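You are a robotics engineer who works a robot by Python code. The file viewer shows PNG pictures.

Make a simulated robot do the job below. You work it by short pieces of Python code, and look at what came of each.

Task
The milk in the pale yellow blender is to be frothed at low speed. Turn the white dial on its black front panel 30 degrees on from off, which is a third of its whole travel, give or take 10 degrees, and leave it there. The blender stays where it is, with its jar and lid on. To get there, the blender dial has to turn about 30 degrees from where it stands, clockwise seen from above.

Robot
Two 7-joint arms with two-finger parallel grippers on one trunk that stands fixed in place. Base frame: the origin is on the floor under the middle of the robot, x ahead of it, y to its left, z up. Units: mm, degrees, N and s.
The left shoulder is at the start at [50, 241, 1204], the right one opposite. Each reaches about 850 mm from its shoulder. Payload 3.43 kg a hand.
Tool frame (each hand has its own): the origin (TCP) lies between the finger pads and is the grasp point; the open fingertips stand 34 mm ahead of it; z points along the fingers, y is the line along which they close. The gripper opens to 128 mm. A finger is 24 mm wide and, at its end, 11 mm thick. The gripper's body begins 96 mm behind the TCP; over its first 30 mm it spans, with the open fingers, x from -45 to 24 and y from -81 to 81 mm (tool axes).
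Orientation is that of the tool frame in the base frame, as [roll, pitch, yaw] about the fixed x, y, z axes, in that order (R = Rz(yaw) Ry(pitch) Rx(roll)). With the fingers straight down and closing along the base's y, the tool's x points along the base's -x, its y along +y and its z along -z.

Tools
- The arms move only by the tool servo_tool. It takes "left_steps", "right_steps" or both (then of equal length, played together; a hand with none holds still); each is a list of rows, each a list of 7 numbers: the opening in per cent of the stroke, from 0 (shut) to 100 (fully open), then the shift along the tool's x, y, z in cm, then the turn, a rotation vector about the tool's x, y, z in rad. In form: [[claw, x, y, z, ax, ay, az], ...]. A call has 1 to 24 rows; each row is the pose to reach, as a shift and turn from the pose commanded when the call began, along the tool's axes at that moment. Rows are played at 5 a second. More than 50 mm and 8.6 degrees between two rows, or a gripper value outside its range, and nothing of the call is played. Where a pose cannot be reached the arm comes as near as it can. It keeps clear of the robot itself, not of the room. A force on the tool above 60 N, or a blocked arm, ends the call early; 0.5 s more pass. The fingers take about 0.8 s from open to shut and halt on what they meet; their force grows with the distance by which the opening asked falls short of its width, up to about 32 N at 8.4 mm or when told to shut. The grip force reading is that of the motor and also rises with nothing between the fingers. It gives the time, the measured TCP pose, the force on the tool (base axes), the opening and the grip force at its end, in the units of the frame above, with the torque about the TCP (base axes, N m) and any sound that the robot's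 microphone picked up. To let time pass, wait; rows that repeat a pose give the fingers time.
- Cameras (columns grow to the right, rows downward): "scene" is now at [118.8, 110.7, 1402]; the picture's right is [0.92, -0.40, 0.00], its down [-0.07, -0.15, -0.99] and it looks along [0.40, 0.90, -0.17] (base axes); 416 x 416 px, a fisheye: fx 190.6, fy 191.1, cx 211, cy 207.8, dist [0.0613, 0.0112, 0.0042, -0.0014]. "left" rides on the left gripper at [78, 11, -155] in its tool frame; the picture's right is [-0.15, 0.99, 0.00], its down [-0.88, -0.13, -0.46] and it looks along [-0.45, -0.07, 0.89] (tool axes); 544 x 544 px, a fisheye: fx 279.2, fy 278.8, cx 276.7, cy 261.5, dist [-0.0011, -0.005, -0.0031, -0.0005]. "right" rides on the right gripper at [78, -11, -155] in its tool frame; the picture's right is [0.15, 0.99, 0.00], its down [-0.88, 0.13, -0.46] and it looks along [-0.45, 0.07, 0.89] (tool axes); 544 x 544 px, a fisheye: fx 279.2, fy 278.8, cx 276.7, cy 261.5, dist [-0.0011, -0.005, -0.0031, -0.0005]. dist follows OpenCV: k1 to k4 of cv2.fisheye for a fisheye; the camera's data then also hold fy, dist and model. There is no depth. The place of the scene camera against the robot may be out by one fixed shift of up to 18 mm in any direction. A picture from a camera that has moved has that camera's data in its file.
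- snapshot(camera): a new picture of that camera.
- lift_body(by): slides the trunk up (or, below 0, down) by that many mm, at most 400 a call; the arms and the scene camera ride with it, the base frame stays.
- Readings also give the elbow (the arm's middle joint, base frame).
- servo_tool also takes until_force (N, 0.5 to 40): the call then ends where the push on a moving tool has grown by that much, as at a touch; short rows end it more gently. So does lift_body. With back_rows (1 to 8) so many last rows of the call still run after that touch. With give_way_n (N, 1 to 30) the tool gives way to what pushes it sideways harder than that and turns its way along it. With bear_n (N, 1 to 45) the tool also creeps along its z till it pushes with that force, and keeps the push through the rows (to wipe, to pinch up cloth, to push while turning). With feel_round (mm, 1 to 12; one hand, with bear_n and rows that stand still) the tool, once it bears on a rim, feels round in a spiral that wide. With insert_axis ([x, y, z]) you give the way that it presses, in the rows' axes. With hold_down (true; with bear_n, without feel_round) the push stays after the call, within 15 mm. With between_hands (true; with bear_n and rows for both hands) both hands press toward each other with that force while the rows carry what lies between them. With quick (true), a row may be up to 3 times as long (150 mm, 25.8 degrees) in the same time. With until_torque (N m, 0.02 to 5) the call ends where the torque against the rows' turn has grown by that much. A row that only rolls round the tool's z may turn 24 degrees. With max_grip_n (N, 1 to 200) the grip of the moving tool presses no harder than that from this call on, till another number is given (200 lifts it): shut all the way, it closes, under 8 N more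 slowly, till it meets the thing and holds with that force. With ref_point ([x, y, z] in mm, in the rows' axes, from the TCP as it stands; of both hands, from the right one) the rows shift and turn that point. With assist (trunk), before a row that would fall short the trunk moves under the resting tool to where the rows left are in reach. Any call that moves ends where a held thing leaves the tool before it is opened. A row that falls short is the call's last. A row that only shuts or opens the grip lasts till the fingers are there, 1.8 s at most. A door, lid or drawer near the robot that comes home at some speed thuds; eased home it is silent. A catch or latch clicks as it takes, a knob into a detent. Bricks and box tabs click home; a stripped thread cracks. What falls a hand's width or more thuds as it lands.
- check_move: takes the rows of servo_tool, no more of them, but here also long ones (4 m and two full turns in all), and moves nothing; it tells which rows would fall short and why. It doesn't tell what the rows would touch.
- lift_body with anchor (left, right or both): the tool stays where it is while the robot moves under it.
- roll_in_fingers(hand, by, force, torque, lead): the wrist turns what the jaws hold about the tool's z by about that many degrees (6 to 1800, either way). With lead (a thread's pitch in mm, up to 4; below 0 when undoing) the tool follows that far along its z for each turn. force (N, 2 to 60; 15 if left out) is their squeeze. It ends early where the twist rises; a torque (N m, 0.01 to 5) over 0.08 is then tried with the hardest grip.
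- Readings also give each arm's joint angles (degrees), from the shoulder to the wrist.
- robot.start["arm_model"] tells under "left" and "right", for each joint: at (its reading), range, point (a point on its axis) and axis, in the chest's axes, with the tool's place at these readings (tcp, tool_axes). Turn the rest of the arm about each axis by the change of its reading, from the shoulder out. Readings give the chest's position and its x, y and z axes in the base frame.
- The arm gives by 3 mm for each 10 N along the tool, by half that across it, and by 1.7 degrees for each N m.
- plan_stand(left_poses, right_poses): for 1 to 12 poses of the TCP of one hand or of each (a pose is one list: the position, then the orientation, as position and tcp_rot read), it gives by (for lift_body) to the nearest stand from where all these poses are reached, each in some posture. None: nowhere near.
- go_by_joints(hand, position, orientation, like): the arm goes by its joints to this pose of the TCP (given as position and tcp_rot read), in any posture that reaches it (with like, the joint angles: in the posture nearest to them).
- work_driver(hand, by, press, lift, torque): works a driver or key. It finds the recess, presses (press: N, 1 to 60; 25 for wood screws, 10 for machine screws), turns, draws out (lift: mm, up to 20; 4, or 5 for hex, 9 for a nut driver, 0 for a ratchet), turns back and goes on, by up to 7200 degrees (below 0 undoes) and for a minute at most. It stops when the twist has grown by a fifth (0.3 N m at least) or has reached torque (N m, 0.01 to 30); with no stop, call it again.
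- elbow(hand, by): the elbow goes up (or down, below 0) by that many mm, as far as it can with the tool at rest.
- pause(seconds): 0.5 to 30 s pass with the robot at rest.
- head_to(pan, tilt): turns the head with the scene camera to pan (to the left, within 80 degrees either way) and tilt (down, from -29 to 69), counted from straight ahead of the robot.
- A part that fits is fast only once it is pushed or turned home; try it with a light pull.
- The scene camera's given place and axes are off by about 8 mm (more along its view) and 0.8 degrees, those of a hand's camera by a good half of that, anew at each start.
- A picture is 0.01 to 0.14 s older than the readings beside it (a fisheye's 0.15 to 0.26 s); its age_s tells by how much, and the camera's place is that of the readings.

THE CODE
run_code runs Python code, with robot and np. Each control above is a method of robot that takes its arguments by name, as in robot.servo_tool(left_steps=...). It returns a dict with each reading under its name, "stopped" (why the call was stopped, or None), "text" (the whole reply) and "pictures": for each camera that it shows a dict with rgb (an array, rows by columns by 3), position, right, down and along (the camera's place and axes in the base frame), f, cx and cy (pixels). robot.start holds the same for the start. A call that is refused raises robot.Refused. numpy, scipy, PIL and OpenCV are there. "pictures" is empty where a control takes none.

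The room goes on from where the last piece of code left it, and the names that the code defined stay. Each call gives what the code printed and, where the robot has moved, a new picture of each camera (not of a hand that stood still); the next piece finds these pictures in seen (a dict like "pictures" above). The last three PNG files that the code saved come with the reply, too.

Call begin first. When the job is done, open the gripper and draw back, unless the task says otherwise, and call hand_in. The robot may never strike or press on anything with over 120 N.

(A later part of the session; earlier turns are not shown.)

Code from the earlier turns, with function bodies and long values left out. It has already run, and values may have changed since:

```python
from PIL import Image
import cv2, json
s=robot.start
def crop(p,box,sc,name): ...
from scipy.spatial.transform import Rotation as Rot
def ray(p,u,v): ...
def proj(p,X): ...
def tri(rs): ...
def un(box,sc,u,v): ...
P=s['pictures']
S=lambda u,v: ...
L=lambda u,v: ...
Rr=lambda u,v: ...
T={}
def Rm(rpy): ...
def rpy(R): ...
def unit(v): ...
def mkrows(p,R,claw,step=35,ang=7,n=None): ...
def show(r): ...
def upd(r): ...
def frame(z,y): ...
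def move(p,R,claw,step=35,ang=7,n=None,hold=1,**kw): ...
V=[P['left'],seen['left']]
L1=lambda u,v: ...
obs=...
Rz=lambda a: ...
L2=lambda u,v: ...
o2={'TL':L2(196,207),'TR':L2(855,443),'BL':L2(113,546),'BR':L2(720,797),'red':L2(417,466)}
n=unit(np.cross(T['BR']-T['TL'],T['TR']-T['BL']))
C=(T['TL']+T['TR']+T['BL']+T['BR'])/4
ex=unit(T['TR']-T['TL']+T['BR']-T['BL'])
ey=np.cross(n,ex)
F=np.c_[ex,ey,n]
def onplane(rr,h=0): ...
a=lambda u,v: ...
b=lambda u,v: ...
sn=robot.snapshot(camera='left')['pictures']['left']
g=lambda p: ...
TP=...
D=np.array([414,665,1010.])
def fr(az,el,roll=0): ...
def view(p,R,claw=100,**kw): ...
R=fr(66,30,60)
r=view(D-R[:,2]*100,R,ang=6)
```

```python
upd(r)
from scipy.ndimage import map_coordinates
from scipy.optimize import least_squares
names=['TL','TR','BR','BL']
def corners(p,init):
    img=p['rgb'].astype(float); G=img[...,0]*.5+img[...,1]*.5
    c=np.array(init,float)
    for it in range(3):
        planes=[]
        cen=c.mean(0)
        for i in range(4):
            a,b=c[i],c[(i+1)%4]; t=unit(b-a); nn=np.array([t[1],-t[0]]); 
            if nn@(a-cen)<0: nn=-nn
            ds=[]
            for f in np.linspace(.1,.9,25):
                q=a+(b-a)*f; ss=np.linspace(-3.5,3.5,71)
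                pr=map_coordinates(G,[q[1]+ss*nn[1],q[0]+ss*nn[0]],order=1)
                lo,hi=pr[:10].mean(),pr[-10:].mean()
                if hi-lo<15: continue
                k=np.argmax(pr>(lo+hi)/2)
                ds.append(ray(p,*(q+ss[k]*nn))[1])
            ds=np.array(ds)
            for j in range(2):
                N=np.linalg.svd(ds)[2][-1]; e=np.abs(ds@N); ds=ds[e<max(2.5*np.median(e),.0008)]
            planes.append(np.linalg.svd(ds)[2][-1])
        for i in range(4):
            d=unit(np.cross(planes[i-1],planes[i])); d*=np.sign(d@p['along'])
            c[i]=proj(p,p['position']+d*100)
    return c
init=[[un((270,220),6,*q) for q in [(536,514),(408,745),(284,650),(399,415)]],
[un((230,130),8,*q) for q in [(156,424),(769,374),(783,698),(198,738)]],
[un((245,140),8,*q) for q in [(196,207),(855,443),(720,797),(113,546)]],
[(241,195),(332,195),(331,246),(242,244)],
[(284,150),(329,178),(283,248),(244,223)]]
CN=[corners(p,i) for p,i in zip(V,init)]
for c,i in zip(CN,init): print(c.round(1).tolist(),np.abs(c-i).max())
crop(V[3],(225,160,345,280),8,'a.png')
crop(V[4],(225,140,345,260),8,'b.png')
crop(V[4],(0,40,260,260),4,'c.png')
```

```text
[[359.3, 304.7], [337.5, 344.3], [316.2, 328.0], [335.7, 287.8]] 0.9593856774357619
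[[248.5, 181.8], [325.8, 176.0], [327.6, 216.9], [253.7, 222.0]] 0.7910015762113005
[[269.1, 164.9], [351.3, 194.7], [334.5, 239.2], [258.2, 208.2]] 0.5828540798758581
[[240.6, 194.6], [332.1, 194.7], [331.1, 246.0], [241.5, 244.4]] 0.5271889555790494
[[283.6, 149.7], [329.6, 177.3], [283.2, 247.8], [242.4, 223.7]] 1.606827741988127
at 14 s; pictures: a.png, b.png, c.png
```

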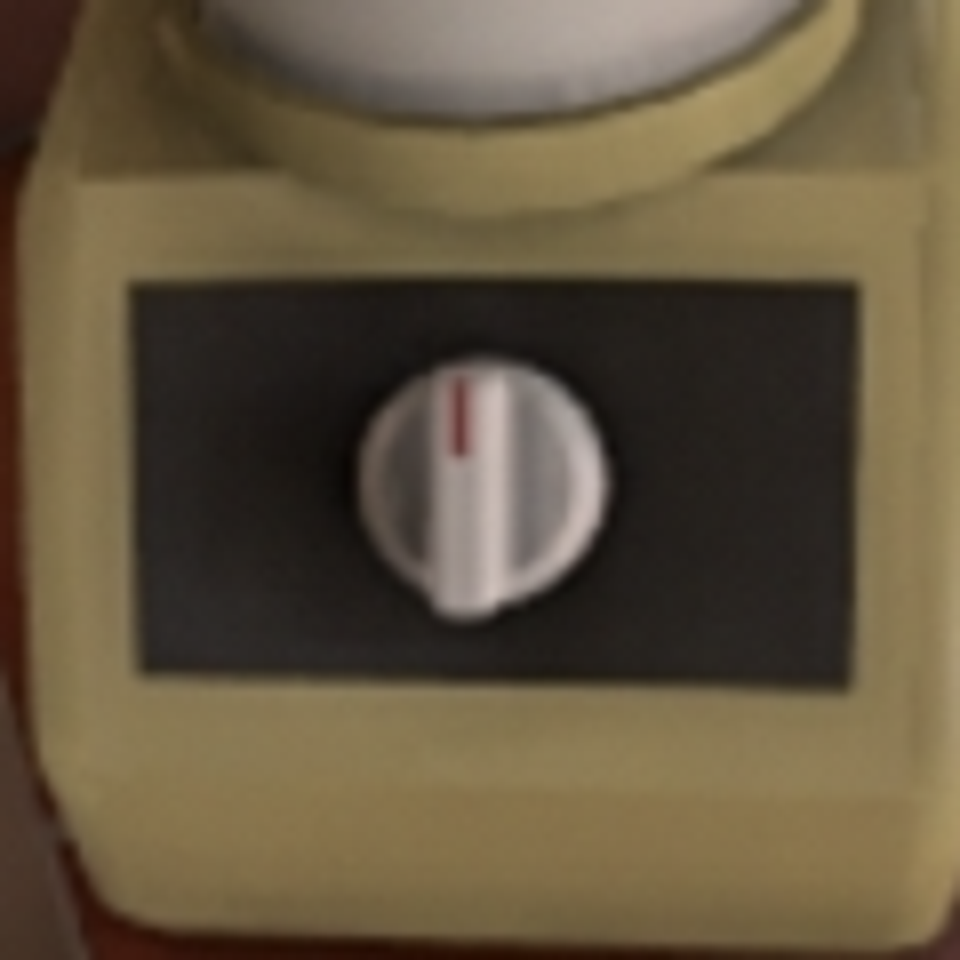

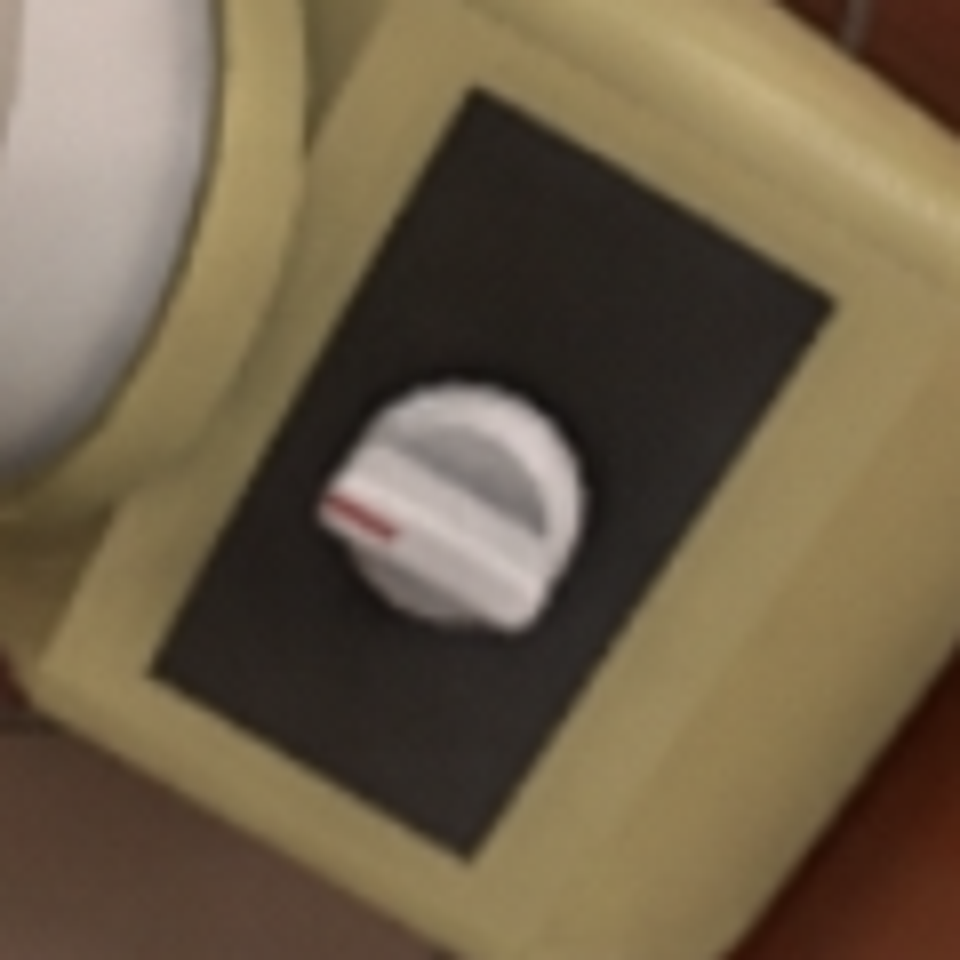

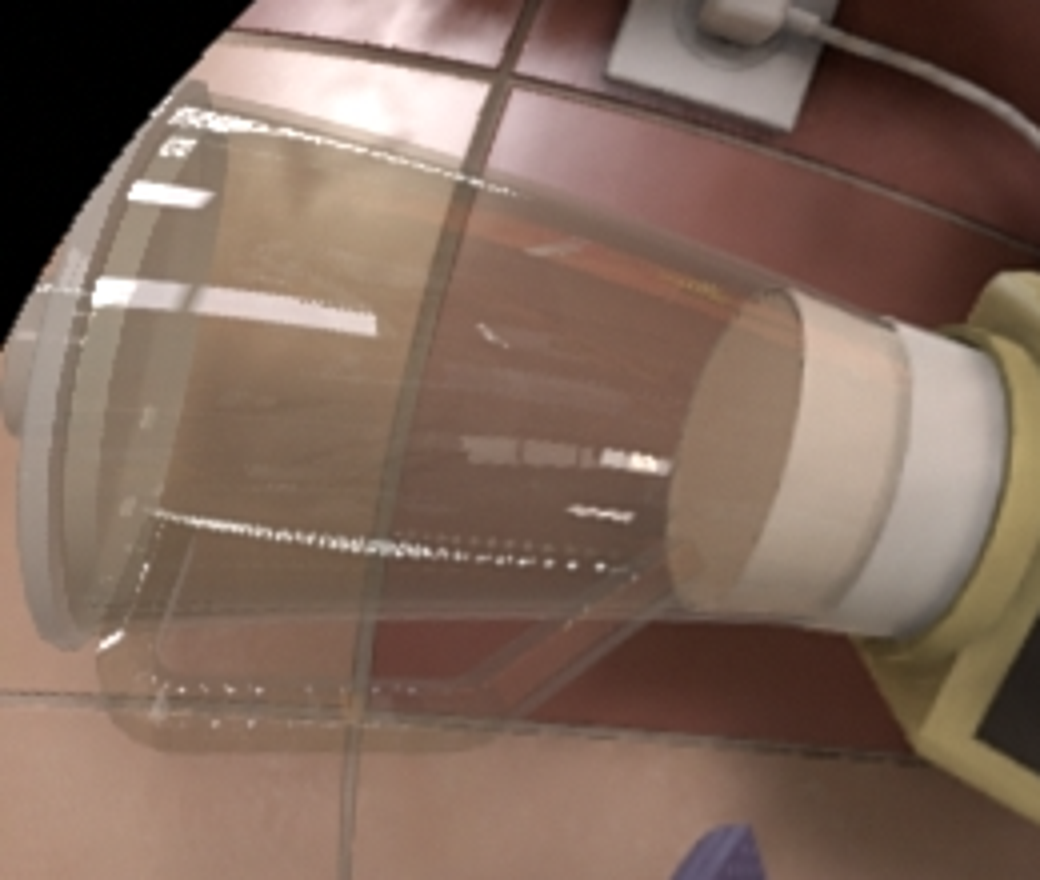

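```python
for p,(tp,tR) in zip(V,TP): print(tR.T@(p['position']-tp), tR.T@p['along'], tR.T@p['right'])
def corr(p,x):
    Rc=np.c_[p['right'],p['down'],p['along']]; q=dict(p)
    q['position']=p['position']+Rc@x[:3]; R2=Rc@Rot.from_rotvec(np.radians(x[3:6])).as_matrix()
    q['right'],q['down'],q['along']=R2.T; return q
def panel(x):
    az,el=np.radians(x[9:11])
    n=-np.array([np.cos(el)*np.cos(az),np.cos(el)*np.sin(az),-np.sin(el)]); ex=np.array([np.sin(az),-np.cos(az),0]); ey=np.cross(n,ex)
    return x[6:9],np.c_[ex,ey,n]
redb={1:un((230,130),8,471,568),2:un((245,140),8,409,498),3:un((225,160),8,460,457),4:un((225,140),8,396,535)}
redt={1:un((230,130),8,466,508),2:un((245,140),8,425,433),3:un((225,160),8,460,379),4:un((225,140),8,327,500)}
def res(x,verbose=False):
    C,F=panel(x); w,h=x[11:13]; out=[]
    for i,(p,c) in enumerate(zip(V,CN)):
        q=corr(corr(p,x[:6]),x[19+6*i:25+6*i])
        for k,(a,b) in enumerate([(-1,1),(1,1),(1,-1),(-1,-1)]):
            out+=list((proj(q,C+F@[a*w/2,b*h/2,0])-c[k])/.3)
        if i in redb:
            out+=list((proj(q,C+F@x[13:16])-redb[i])/.4)+list((proj(q,C+F@x[16:19])-redt[i])/.4)
        out+=list(x[19+6*i:22+6*i]/.6)+list(x[22+6*i:25+6*i]/.12)
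    out+=list(x[:3]/3)+list(x[3:6]/.4)
    return np.array(out)
def fit(x0):
    x0=np.r_[x0,np.zeros(19+6*len(CN)-len(x0))]
    o=least_squares(res,x0); sd=np.sqrt(np.diag(np.linalg.inv(o.jac.T@o.jac)))
    print('cost',o.cost*2,len(o.fun)-len(x0));print(o.x[:19]);print(sd[:19]); print(o.x[19:].reshape(-1,6)); return o.x
X=fit(np.r_[np.zeros(6),420,680,990,66,45,95,53,0,5,28,0,14,28])
```

```text
[  78.8    9.6 -154.8] [-0.451 -0.067  0.89 ] [-0.147  0.989  0.   ]
[  76.923   11.075 -154.555] [-0.452 -0.068  0.89 ] [-0.148  0.989  0.   ]
[  79.414   10.271 -154.678] [-0.451 -0.065  0.89 ] [-0.144  0.99  -0.001]
[  78.479   10.117 -155.297] [-0.45  -0.067  0.891] [-0.148  0.989 -0.   ]
[  77.53    10.812 -155.602] [-0.449 -0.067  0.891] [-0.145  0.989  0.001]
cost 81006.32069379126 43
[ -21.977 -116.723   36.418  -26.31     3.396    8.744  412.135  644.559
 1070.231   48.895  135.953   55.717   54.718   -2.869   -6.339    1.967
   -3.767   -6.319    8.895]
[1.056 1.279 2.092 0.169 0.147 0.253 0.856 1.057 1.353 0.252 0.204 0.538
 0.575 0.174 0.326 0.263 0.175 0.329 0.264]
[[-0.224 -8.265  0.735  6.147 -0.938 -1.496]
 [ 5.543 -6.978  1.34   1.299  1.05   2.65 ]
 [-2.128  5.514 -2.228 -0.473  0.21   4.343]
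 [ 2.952  2.316 -0.808 -1.058  1.777  4.413]
 [-7.766  2.785  0.164 -8.281 -1.793 -9.122]]
at 14 s; pictures: none, as the robot has not moved
```

```python
CN[4]=CN[4][[3,0,1,2]]
X=fit(np.r_[np.zeros(6),420,680,990,66,45,95,53,0,5,28,0,14,28])
```

```text
cost 21.320988004597265 43
[  1.851  -2.245  -3.018   0.483   0.475  -0.199 427.918 685.641 984.236
  65.027  45.358  99.732  55.721   0.067   5.175  28.3     0.177  14.808
  30.181]
[1.493 1.471 2.222 0.204 0.223 0.318 1.057 1.585 1.861 0.399 0.609 0.849
 0.522 0.378 0.434 1.307 0.378 0.459 1.295]
[[ 0.061 -0.038  0.113  0.041  0.016  0.005]
 [-0.072 -0.364 -0.206  0.096 -0.033  0.038]
 [ 0.029 -0.014  0.237 -0.008  0.008  0.038]
 [ 0.02   0.336 -0.337 -0.069 -0.013  0.047]
 [ 0.038 -0.011  0.074 -0.017  0.064 -0.146]]
at 14 s; pictures: none, as the robot has not moved
```

```python
C,F=panel(X); n=F[:,2]
VC=[corr(corr(p,X[:6]),X[19+6*i:25+6*i]) for i,p in enumerate(V)]
H=np.c_[F[:,0],np.cross([0,0,1],F[:,0]),[0,0,1]]  # right, back, up
a=lambda u,v: ray(VC[2],*un((180,0),4,u,v)); b=lambda u,v: ray(VC[1],*un((170,0),5,u,v)); c4=lambda u,v: ray(VC[4],*un((0,40),4,u,v))
for nm,rs in {'handle low':[a(225,372),b(338,622),c4(470,750)],'milk':[a(600,384),b(552,525),c4(733,450)]}.items():
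    Q,e=tri(rs); print(nm,Q,H.T@(Q-C),e)
    if nm=='handle low': HL=Q
o,d=c4(150,750); t=((HL-o)[:2]@d[:2])/(d[:2]@d[:2]); print('handle top',o+t*d)
def overlay(p,box,sc,name,curves):
    im=np.array(Image.fromarray(p['rgb']).crop(box).resize(((box[2]-box[0])*sc,(box[3]-box[1])*sc),Image.BICUBIC))
    for pts,col in curves:
        uv=np.array([(proj(p,q)-box[:2]+.5)*sc-.5 for q in pts])
        cv2.polylines(im,[uv.round().astype(np.int32)],False,col,1,cv2.LINE_AA)
    if name: Image.fromarray(im).save(name)
    return im
def circ(r,h): return [C+F@[r*np.cos(t),r*np.sin(t),h] for t in np.linspace(0,2*np.pi,50)]
def bar(w,l,h,ang=0): return [C+F@Rz(-ang)@[a*w/2,b*l/2,h] for a,b in [(-1,1),(1,1),(1,-1),(-1,-1),(-1,1)]]
cv=[(circ(17.5,0),(0,255,0)),(circ(14,10),(0,255,255)),(bar(8,31,28),(255,0,0)),(bar(8,31,10),(0,0,255))]
ims=[]
for i in (1,2,3,4):
    u=proj(VC[i],C+n*12).round().astype(int)
    ims.append(overlay(VC[i],(u[0]-25,u[1]-25,u[0]+25,u[1]+25),10,None,cv))
Image.fromarray(np.vstack([np.hstack(ims[:2]),np.hstack(ims[2:])])).save('a.png')
```

```text
handle low [ 388.342  667.743 1155.426] [-28.319 -32.933 171.19 ] [1.5, 1.4, 1.3]
milk [ 458.398  750.885 1084.037] [ 0.085 72.012 99.802] [0.5, 0.2, 0.6]
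handle top [ 386.519  667.332 1219.501]
at 14 s; pictures: a.png
```

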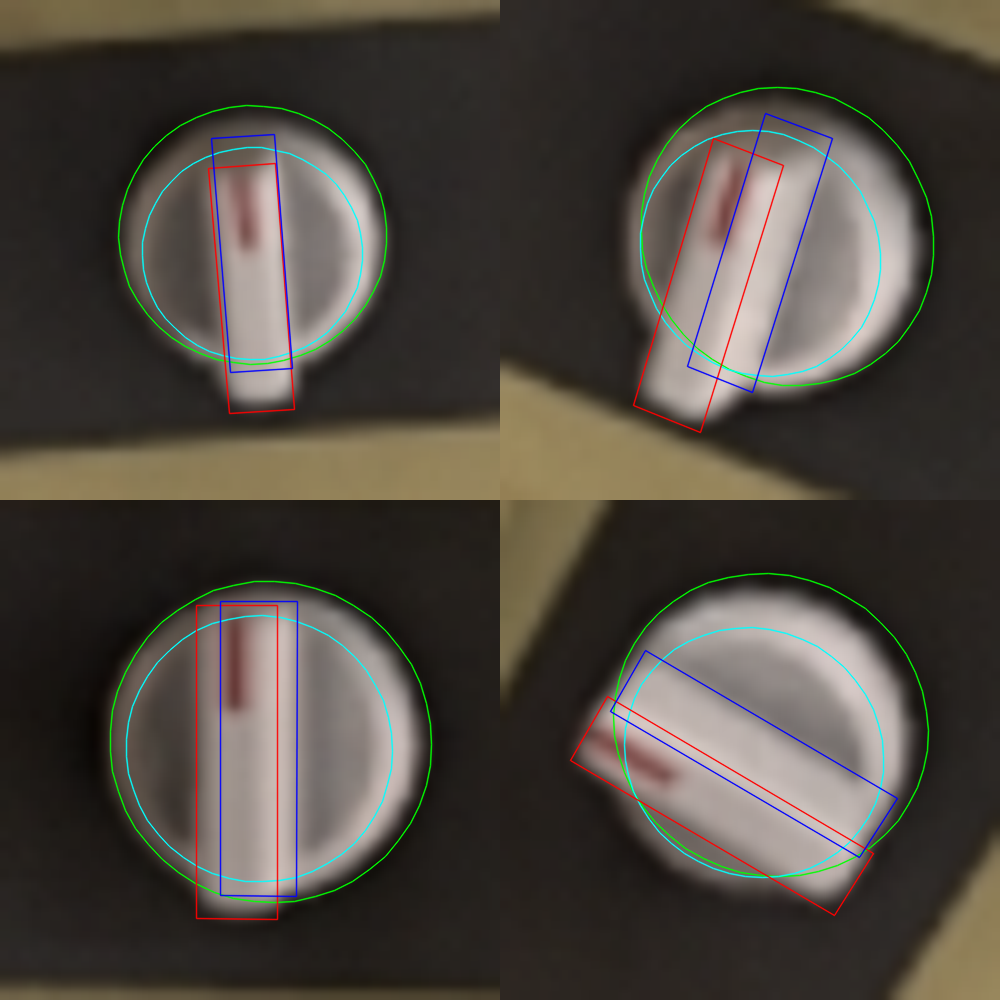

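```python
RG=fr(X[9],45)
p=C+n*115
rows=mkrows(p,RG,30,ang=6)
ck=robot.check_move(left_steps=rows); print(ck['text'])
if ck['text'].startswith('every row'):
    r=view(p,RG,claw=30,ang=6); print(p,rpy(RG)); print(r['text'])
```

```text
every row is in reach
stopped: None t 16.1
  left_position [393.2, 612.1, 1066.0]
  left_tcp_rot [179.5, -45.4, 65.6]
  left_ft_force [0.5, -0.6, -0.6]
  left_torque [0.0, -0.01, 0.02]
  left_grip_width 38.0
  left_finger_force 0.1
  left_joint angles [151.3, 9.3, 139.7, 117.6, -124.8, 10.8, 152.0]
  left_elbow [210.2, 303.3, 1464.7]
[ 393.802  612.389 1066.06 ] [180.    -45.     65.027]
time: 16.1
left_position: [393.2, 612.1, 1066.0]
left_tcp_rot: [179.5, -45.4, 65.6]
left_ft_force: [0.5, -0.6, -0.6]
left_mean force: [-0.02, 0.19, 0.2]
left_torque: [0.0, -0.01, 0.02]
left_grip_width: 38.0
left_finger_force: 0.1
left_joint angles: [151.3, 9.3, 139.7, 117.6, -124.8, 10.8, 152.0]
left_elbow: [210.2, 303.3, 1464.7]
right_position: [370.5, 40.7, 1195.9]
right_tcp_rot: [180.0, 0.0, -179.9]
right_ft_force: [0.0, 0.5, -0.4]
right_mean force: [-0.09, -0.19, -0.03]
right_torque: [0.0, 0.01, 0.01]
right_grip_width: 128.0
right_finger_force: 0.2
right_joint angles: [114.7, 3.8, -76.5, 82.9, -66.4, 106.7, -94.4]
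right_elbow: [328.6, -240.8, 1338.9]
left joints allow a turn about the tool's z of: [360.0, -40.0]
trunk travel left (down, up): [-375.0, 26.0]
chest position: [0.3, -0.6, 1203.4]
chest axes: [[1.0, 0.0, 0.0001], [0.0, 1.0, 0.0001], [-0.0001, -0.0001, 1.0]]
head pan, tilt: [66.2, 9.7]
at 16 s; pictures: scene, left
```

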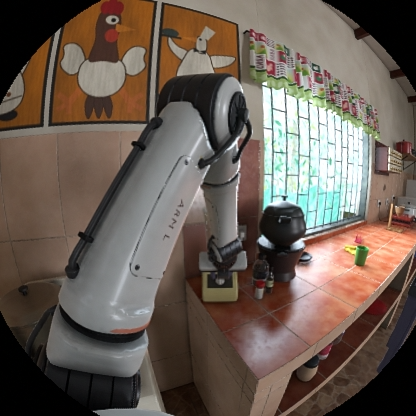

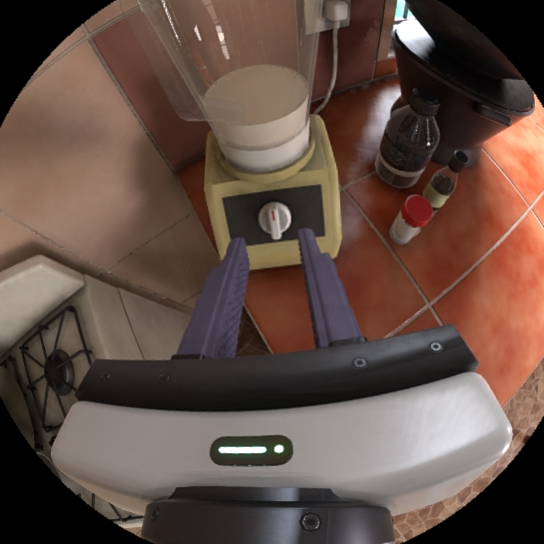

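```python
def addview(i):
    q=corr(V[i],X[:6]); w,h=X[11:13]
    return corners(V[i],[proj(q,C+F@[a*w/2,b*h/2,0]) for a,b in [(-1,1),(1,1),(1,-1),(-1,-1)]])
r=view(C+n*74,RG,claw=22,step=12)
def fingers(i,w):
    tp,tR=TP[i]; out=[]
    for sg in (-1,1):
        out.append(([tp+tR@[a,sg*b,34] for a,b in [(12,w/2),(12,w/2+11),(-12,w/2+11),(-12,w/2),(12,w/2)]],(255,255,0)))
    return out
cv=[(circ(16.5,3),(0,255,0)),(bar(8,31,28),(255,0,0)),(bar(X[11],X[12],0),(0,255,255))]
overlay(corr(V[5],X[:6]),(210,170,340,280),7,'a.png',cv+fingers(5,38))
overlay(corr(V[6],X[:6]),(200,175,340,295),7,'b.png',cv+fingers(6,r['left_grip_width']))
crop(V[6],(200,175,340,295),7,'c.png')
```

```text
stopped: None t 17.4
  left_position [405.9, 638.0, 1035.9]
  left_tcp_rot [179.5, -45.3, 65.6]
  left_ft_force [0.1, 0.8, -0.9]
  left_torque [-0.04, 0.01, 0.01]
  left_grip_width 28.2
  left_finger_force 0.0
  left_joint angles [147.7, 17.5, 142.0, 111.6, -127.2, 14.4, 151.2]
  left_elbow [216.5, 346.0, 1441.4]
at 17 s; pictures: scene, left, a.png, b.png, c.png
```

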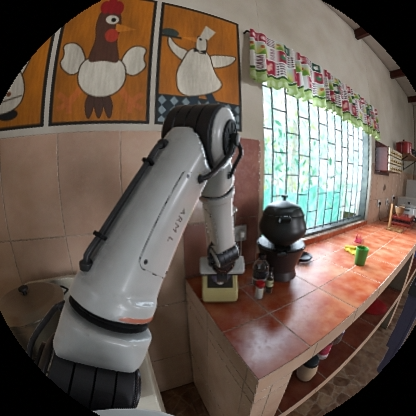

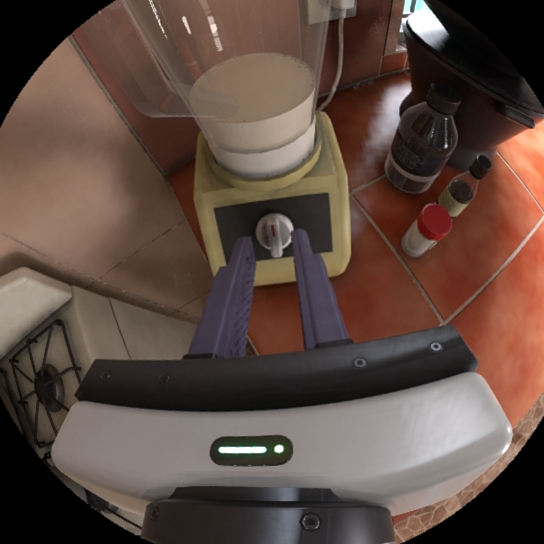

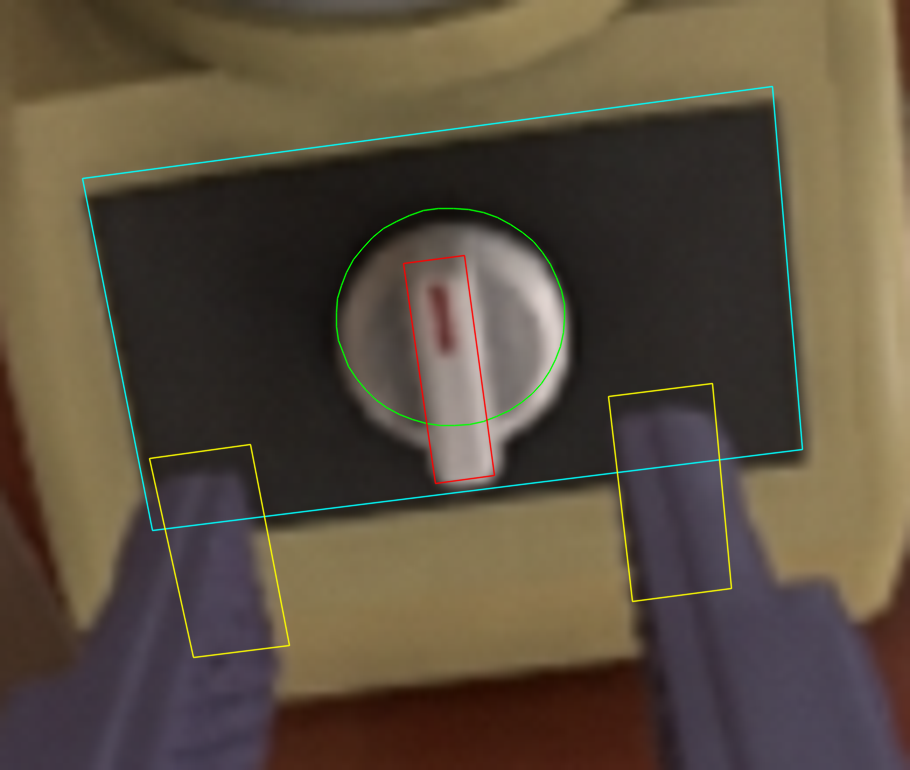

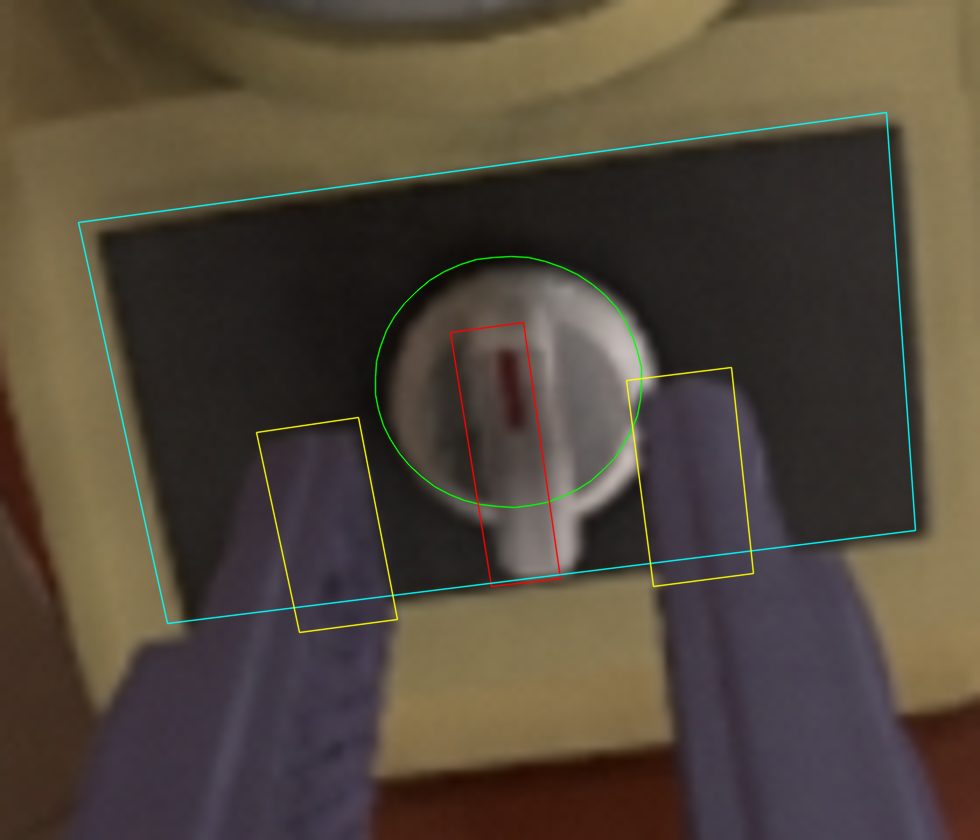

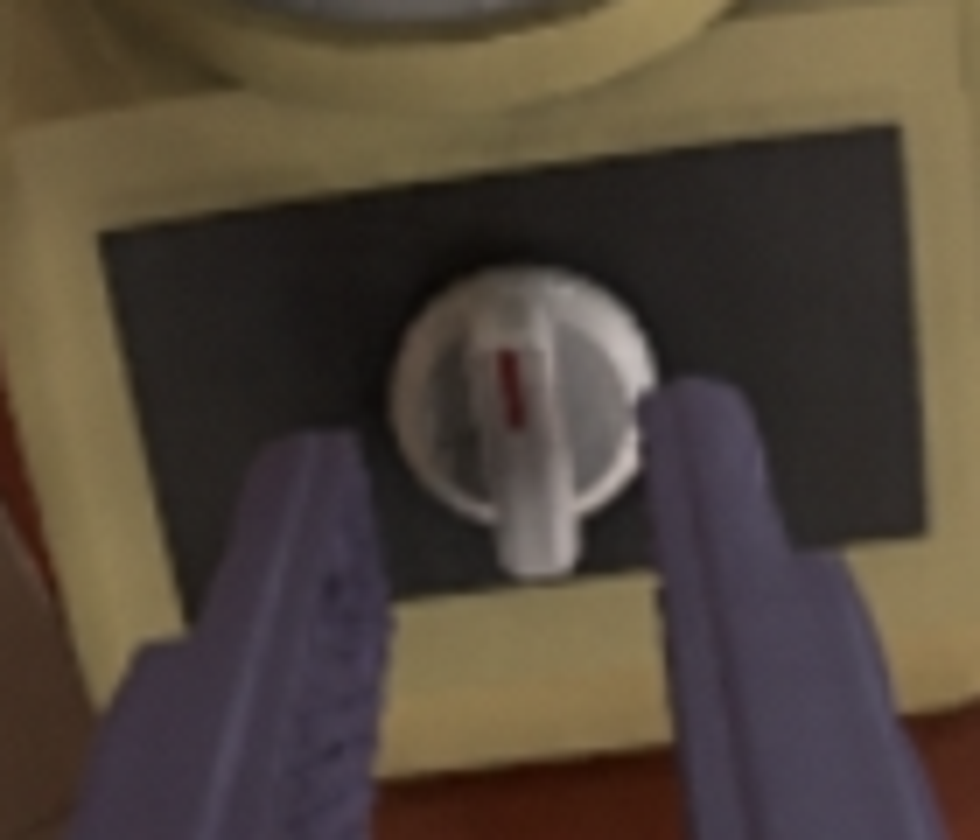

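```python
CN+= [addview(5),addview(6)]
redb[5]=un((210,170),7,447,355); redt[5]=un((210,170),7,437,286)
redb[6]=un((200,175),7,517,430); redt[6]=un((200,175),7,507,350)
X=fit(X); C,F=panel(X); n=F[:,2]
Ms=[(tR.T@(p['position']-tp), tR.T@np.c_[p['right'],p['down'],p['along']]) for p,(tp,tR) in zip(V,TP)]
mp=np.mean([m[0] for m in Ms],0); mR=Rot.from_matrix([m[1] for m in Ms]).mean().as_matrix(); print(mp)
def toolcam(p):
    q=dict(p); q['position']=mp; q['right'],q['down'],q['along']=mR.T; return corr(q,X[:6])
for i in (5,6):
    q=corr(corr(V[i],X[:6]),X[19+6*i:25+6*i]); Rc=np.c_[q['right'],q['down'],q['along']]
    tq=toolcam(V[i]); Rt=np.c_[tq['right'],tq['down'],tq['along']]
    f=lambda W: tq['position']+Rt@Rc.T@(W-q['position'])
    print(i,'panel',f(C),'bar top',f(C+n*29),'bar mid',f(C+n*22),'axes',(Rt@Rc.T@F).T)
    print('  by reading',TP[i][1].T@(C+n*22-TP[i][0]))
```

```text
cost 38.56838980880001 67
[  0.829  -3.045  -3.818   0.349   0.537  -0.063 427.565 684.518 985.424
  65.003  45.292  99.49   55.596  -0.014   5.155  28.778   0.092  14.828
  30.18 ]
[1.299 1.355 1.968 0.19  0.202 0.286 0.91  1.183 1.473 0.346 0.512 0.677
 0.409 0.261 0.383 0.948 0.266 0.388 0.954]
[[-0.033 -0.071  0.2    0.065 -0.018  0.001]
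 [ 0.125 -0.158 -0.174  0.054  0.021  0.03 ]
 [ 0.035  0.256  0.237 -0.056  0.02   0.026]
 [ 0.237  0.518 -0.4   -0.097  0.041  0.025]
 [ 0.157  0.338  0.09  -0.067  0.098 -0.16 ]
 [ 0.194 -0.858  0.303  0.136  0.006  0.045]
 [-0.68  -0.149 -0.408 -0.003 -0.119  0.029]]
[  78.2     10.499 -155.286]
5 panel [ -2.027  -0.252 114.342] bar top [-1.596 -0.183 85.346] bar mid [-1.7   -0.2   92.345] axes [[-0.009  1.     0.002]
 [ 1.     0.009  0.015]
 [ 0.015  0.002 -1.   ]]
  by reading [-0.83   0.418 91.652]
6 panel [-0.838  0.006 72.084] bar top [-0.49   0.044 43.084] bar mid [-0.574  0.035 50.084] axes [[-0.006  1.     0.001]
 [ 1.     0.006  0.012]
 [ 0.012  0.001 -1.   ]]
  by reading [ 0.444 -0.084 49.981]
at 17 s; pictures: none, as the robot has not moved
```

```python
rows=[[22,0,0,0.7*i,0,0,0] for i in (1,2,3,3,3)]
r=robot.servo_tool(left_steps=rows,until_force=4); show(r); print(r['left_mean force'] if 'left_mean force' in r else '')
pic=robot.snapshot(camera='left')['pictures']['left']; V.append(pic); TP.append((np.array(r['left_position']),Rm(r['left_tcp_rot'])))
print(F.T@(TP[-1][0]-C))
crop(pic,(200,180,340,300),7,'c.png')
```

```text
stopped: None t 19.0
  left_position [412.2, 651.3, 1021.3]
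  left_tcp_rot [179.4, -45.5, 65.6]
  left_ft_force [-0.4, 0.4, 0.2]
  left_torque [0.02, 0.01, 0.01]
  left_grip_width 28.2
  left_finger_force 0.1
  left_joint angles [145.5, 21.3, 143.2, 108.4, -128.2, 15.7, 150.8]
  left_elbow [226.6, 364.1, 1431.0]
[0.23, -0.14, 0.22]
[ 0.111 -0.774 51.245]
at 19 s; pictures: scene, left, c.png
```

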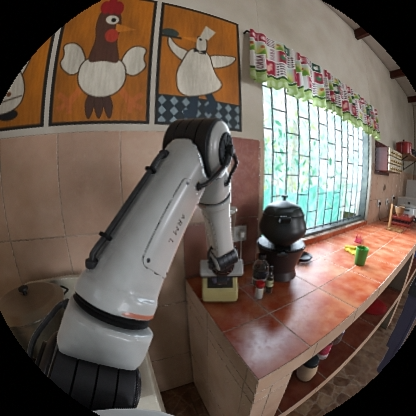

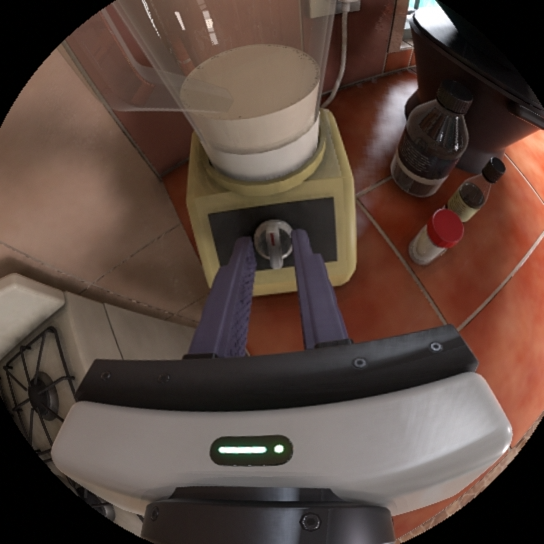

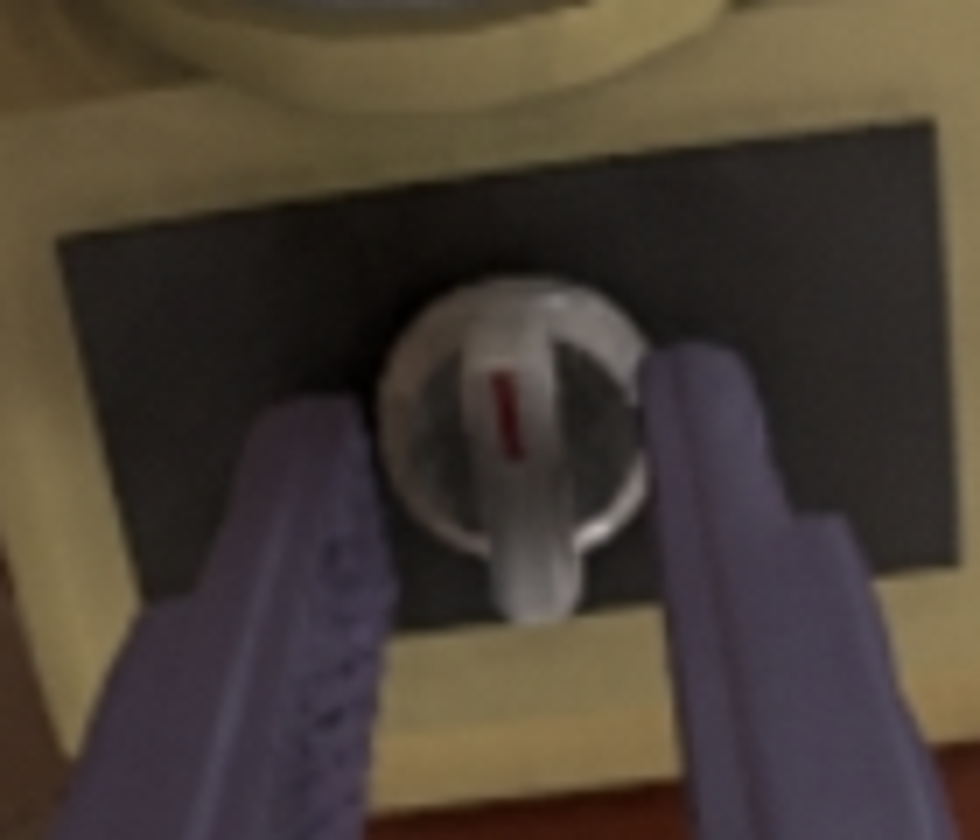

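```python
rows=[[22,0,0.06,0,0,0,0]]+[[0,0,0.06,0,0,0,0]]*4
r=robot.servo_tool(left_steps=rows,max_grip_n=16); show(r); print(r['text'].split('right_position')[0])
Rg0=Rm(r['left_tcp_rot'])
pic=robot.snapshot(camera='left')['pictures']['left']
crop(pic,(200,180,340,300),7,'c.png')
print(robot.check_move(left_steps=[[0,0,0,0,0,0,np.radians(3*i)] for i in range(1,12)])['text'])
```

```text
stopped: None t 21.3
  left_position [412.9, 652.2, 1022.6]
  left_tcp_rot [179.8, -45.4, 65.1]
  left_ft_force [2.5, -1.0, -0.1]
  left_torque [0.1, 0.07, -0.1]
  left_grip_width 8.7
  left_finger_force 21.7
  left_joint angles [145.5, 21.1, 143.2, 108.4, -128.2, 15.5, 150.6]
  left_elbow [224.5, 361.7, 1428.1]
time: 21.3
left_position: [412.9, 652.2, 1022.6]
left_tcp_rot: [179.8, -45.4, 65.1]
left_ft_force: [2.5, -1.0, -0.1]
left_mean force: [2.69, -0.83, -0.23]
left_torque: [0.1, 0.07, -0.1]
left_grip_width: 8.7
left_finger_force: 21.7
left_joint angles: [145.5, 21.1, 143.2, 108.4, -128.2, 15.5, 150.6]
left_elbow: [224.5, 361.7, 1428.1]

every row is in reach
at 21 s; pictures: scene, left, c.png
```

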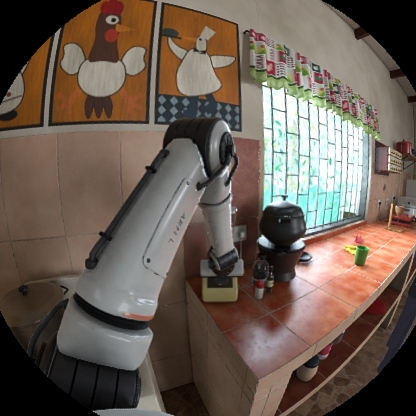

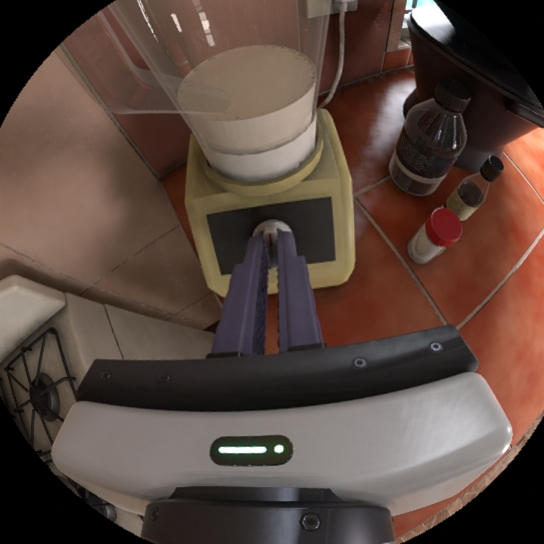

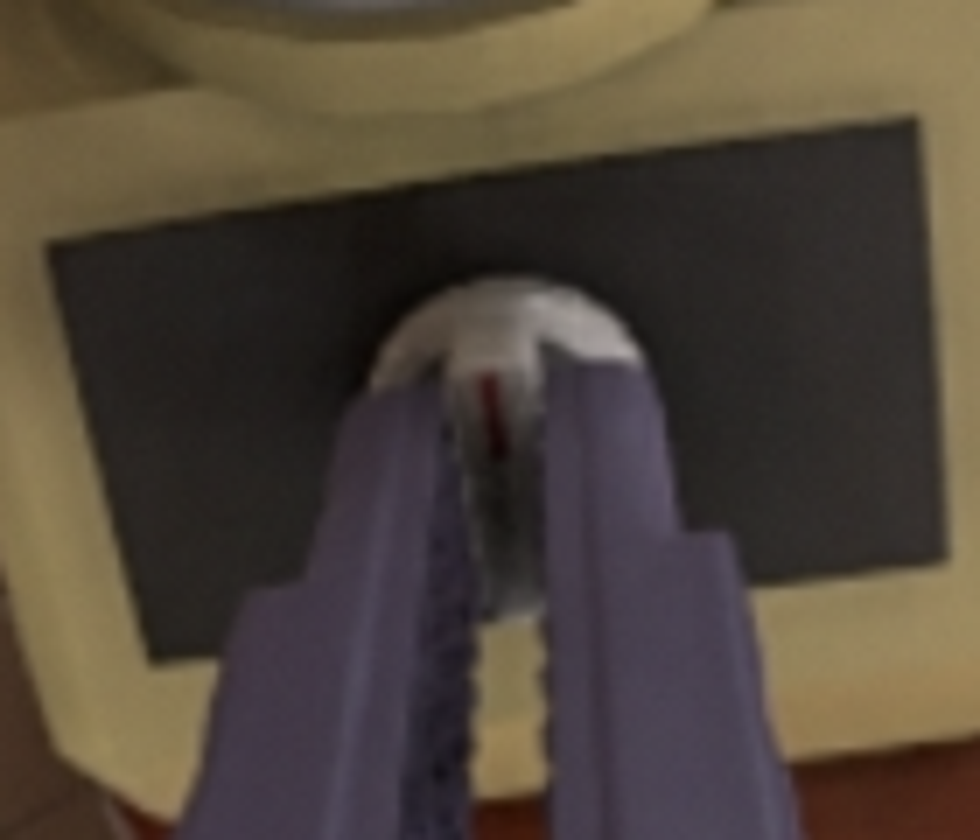

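```python
rows=[[0,0,0.03,0,0,0,float(np.radians(2.5*i))] for i in (1,2,3,4,5,6,6)]
r=robot.servo_tool(left_steps=rows,until_torque=0.6); print(r['text'])
R=Rm(r['left_tcp_rot']); print('roll',np.degrees(Rot.from_matrix(Rg0.T@R).as_rotvec()),'F tool',R.T@r['left_ft_force'],'T tool',R.T@r['left_torque'])
pic=robot.snapshot(camera='left')['pictures']['left']
crop(pic,(200,180,340,300),7,'c.png')
```

```text
time: 22.8
left_position: [412.7, 652.4, 1022.7]
left_tcp_rot: [-165.8, -43.5, 44.6]
left_ft_force: [-0.6, 0.0, -0.3]
left_torque: [0.05, 0.0, 0.1]
left_grip_width: 8.7
left_finger_force: 22.1
left_joint angles: [143.5, 18.6, 141.6, 108.3, -133.1, 13.1, 143.2]
left_elbow: [229.9, 352.9, 1427.1]
right_position: [370.7, 40.7, 1196.0]
right_tcp_rot: [180.0, 0.0, -179.9]
right_ft_force: [-0.5, 0.5, 0.0]
right_torque: [0.01, -0.01, 0.01]
right_grip_width: 128.0
right_finger_force: 0.1
right_joint angles: [114.7, 3.8, -76.5, 82.9, -66.4, 106.7, -94.4]
right_elbow: [328.6, -240.8, 1338.9]
left joints allow a turn about the tool's z of: [350.0, -50.0]
trunk travel left (down, up): [-375.0, 26.0]
chest position: [0.5, -0.5, 1203.4]
chest axes: [[1.0, 0.0001, -0.0001], [-0.0001, 1.0, 0.0], [0.0001, 0.0, 1.0]]
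head pan, tilt: [66.2, 9.7]
roll [-0.036 -0.082 14.716] F tool [-0.516 -0.427  0.029] T tool [ 0.095  0.022 -0.055]
at 23 s; pictures: scene, left, c.png
```

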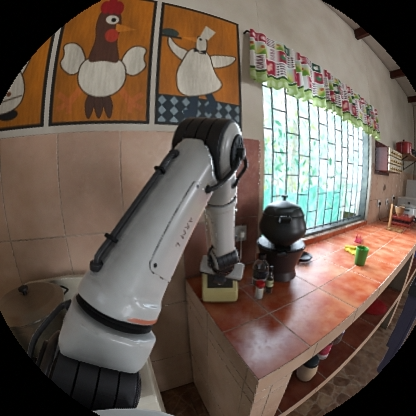

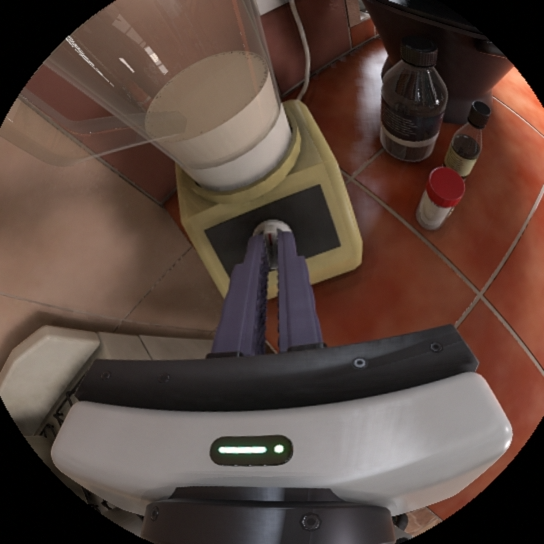

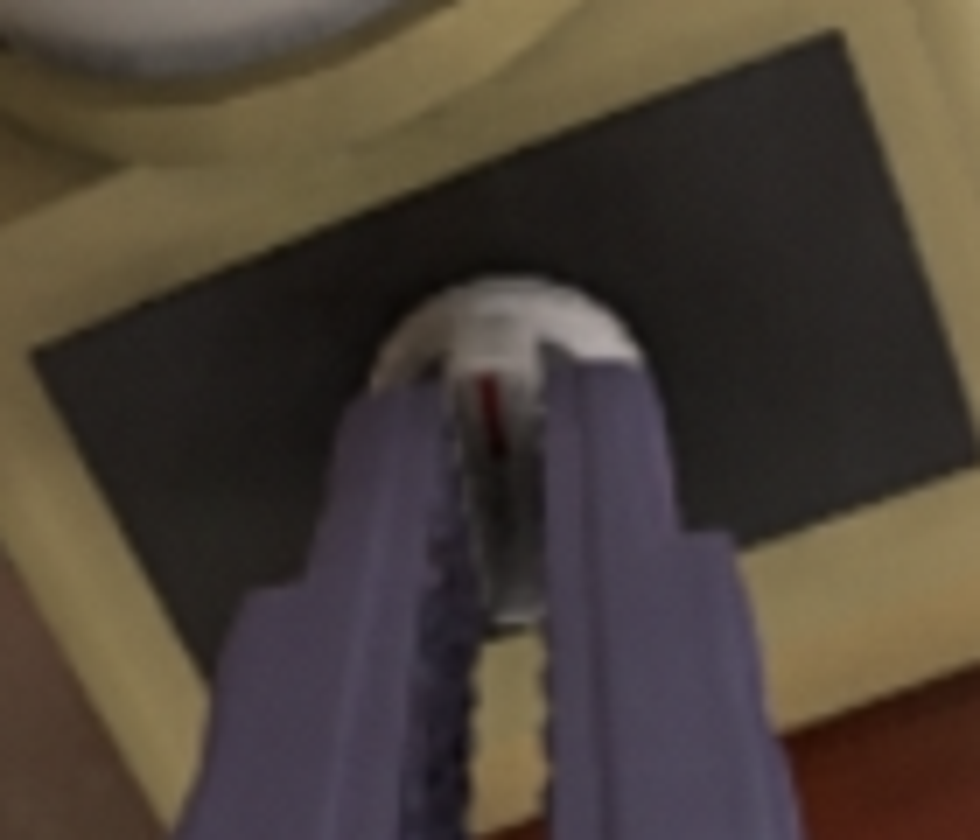

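```python
rows=[[0,0,0,0,0,0,float(np.radians(2.55*i))] for i in (1,2,3,4,5,6,6)]
r=robot.servo_tool(left_steps=rows,until_torque=0.6); print(r['text'])
R=Rm(r['left_tcp_rot']); print('roll',np.degrees(Rot.from_matrix(Rg0.T@R).as_rotvec()),'F tool',R.T@r['left_ft_force'],'T tool',R.T@r['left_torque'])
pic=robot.snapshot(camera='left')['pictures']['left']
crop(pic,(200,170,340,300),7,'c.png')
```

```text
time: 24.4
left_position: [412.4, 652.7, 1022.8]
left_tcp_rot: [-153.5, -38.1, 25.9]
left_ft_force: [-2.4, -1.9, 0.0]
left_torque: [0.04, 0.0, 0.01]
left_grip_width: 8.7
left_finger_force: 21.8
left_joint angles: [142.1, 17.1, 140.3, 108.2, -139.0, 11.3, 135.5]
left_elbow: [240.2, 343.2, 1425.7]
right_position: [370.4, 40.5, 1196.1]
right_tcp_rot: [179.9, 0.0, -179.9]
right_ft_force: [-1.2, 0.6, 0.5]
right_torque: [0.02, 0.01, 0.01]
right_grip_width: 128.0
right_finger_force: 0.0
right_joint angles: [114.7, 3.8, -76.5, 82.9, -66.4, 106.7, -94.4]
right_elbow: [328.6, -240.8, 1338.9]
left joints allow a turn about the tool's z of: [330.0, -60.0]
trunk travel left (down, up): [-375.0, 26.0]
chest position: [0.2, -0.7, 1203.4]
chest axes: [[1.0, 0.0, 0.0002], [0.0, 1.0, 0.0002], [-0.0002, -0.0002, 1.0]]
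head pan, tilt: [66.2, 9.7]
roll [-0.03  -0.17  29.825] F tool [-2.352 -0.231 -1.945] T tool [0.034 0.022 0.005]
at 25 s; pictures: scene, left, c.png
```

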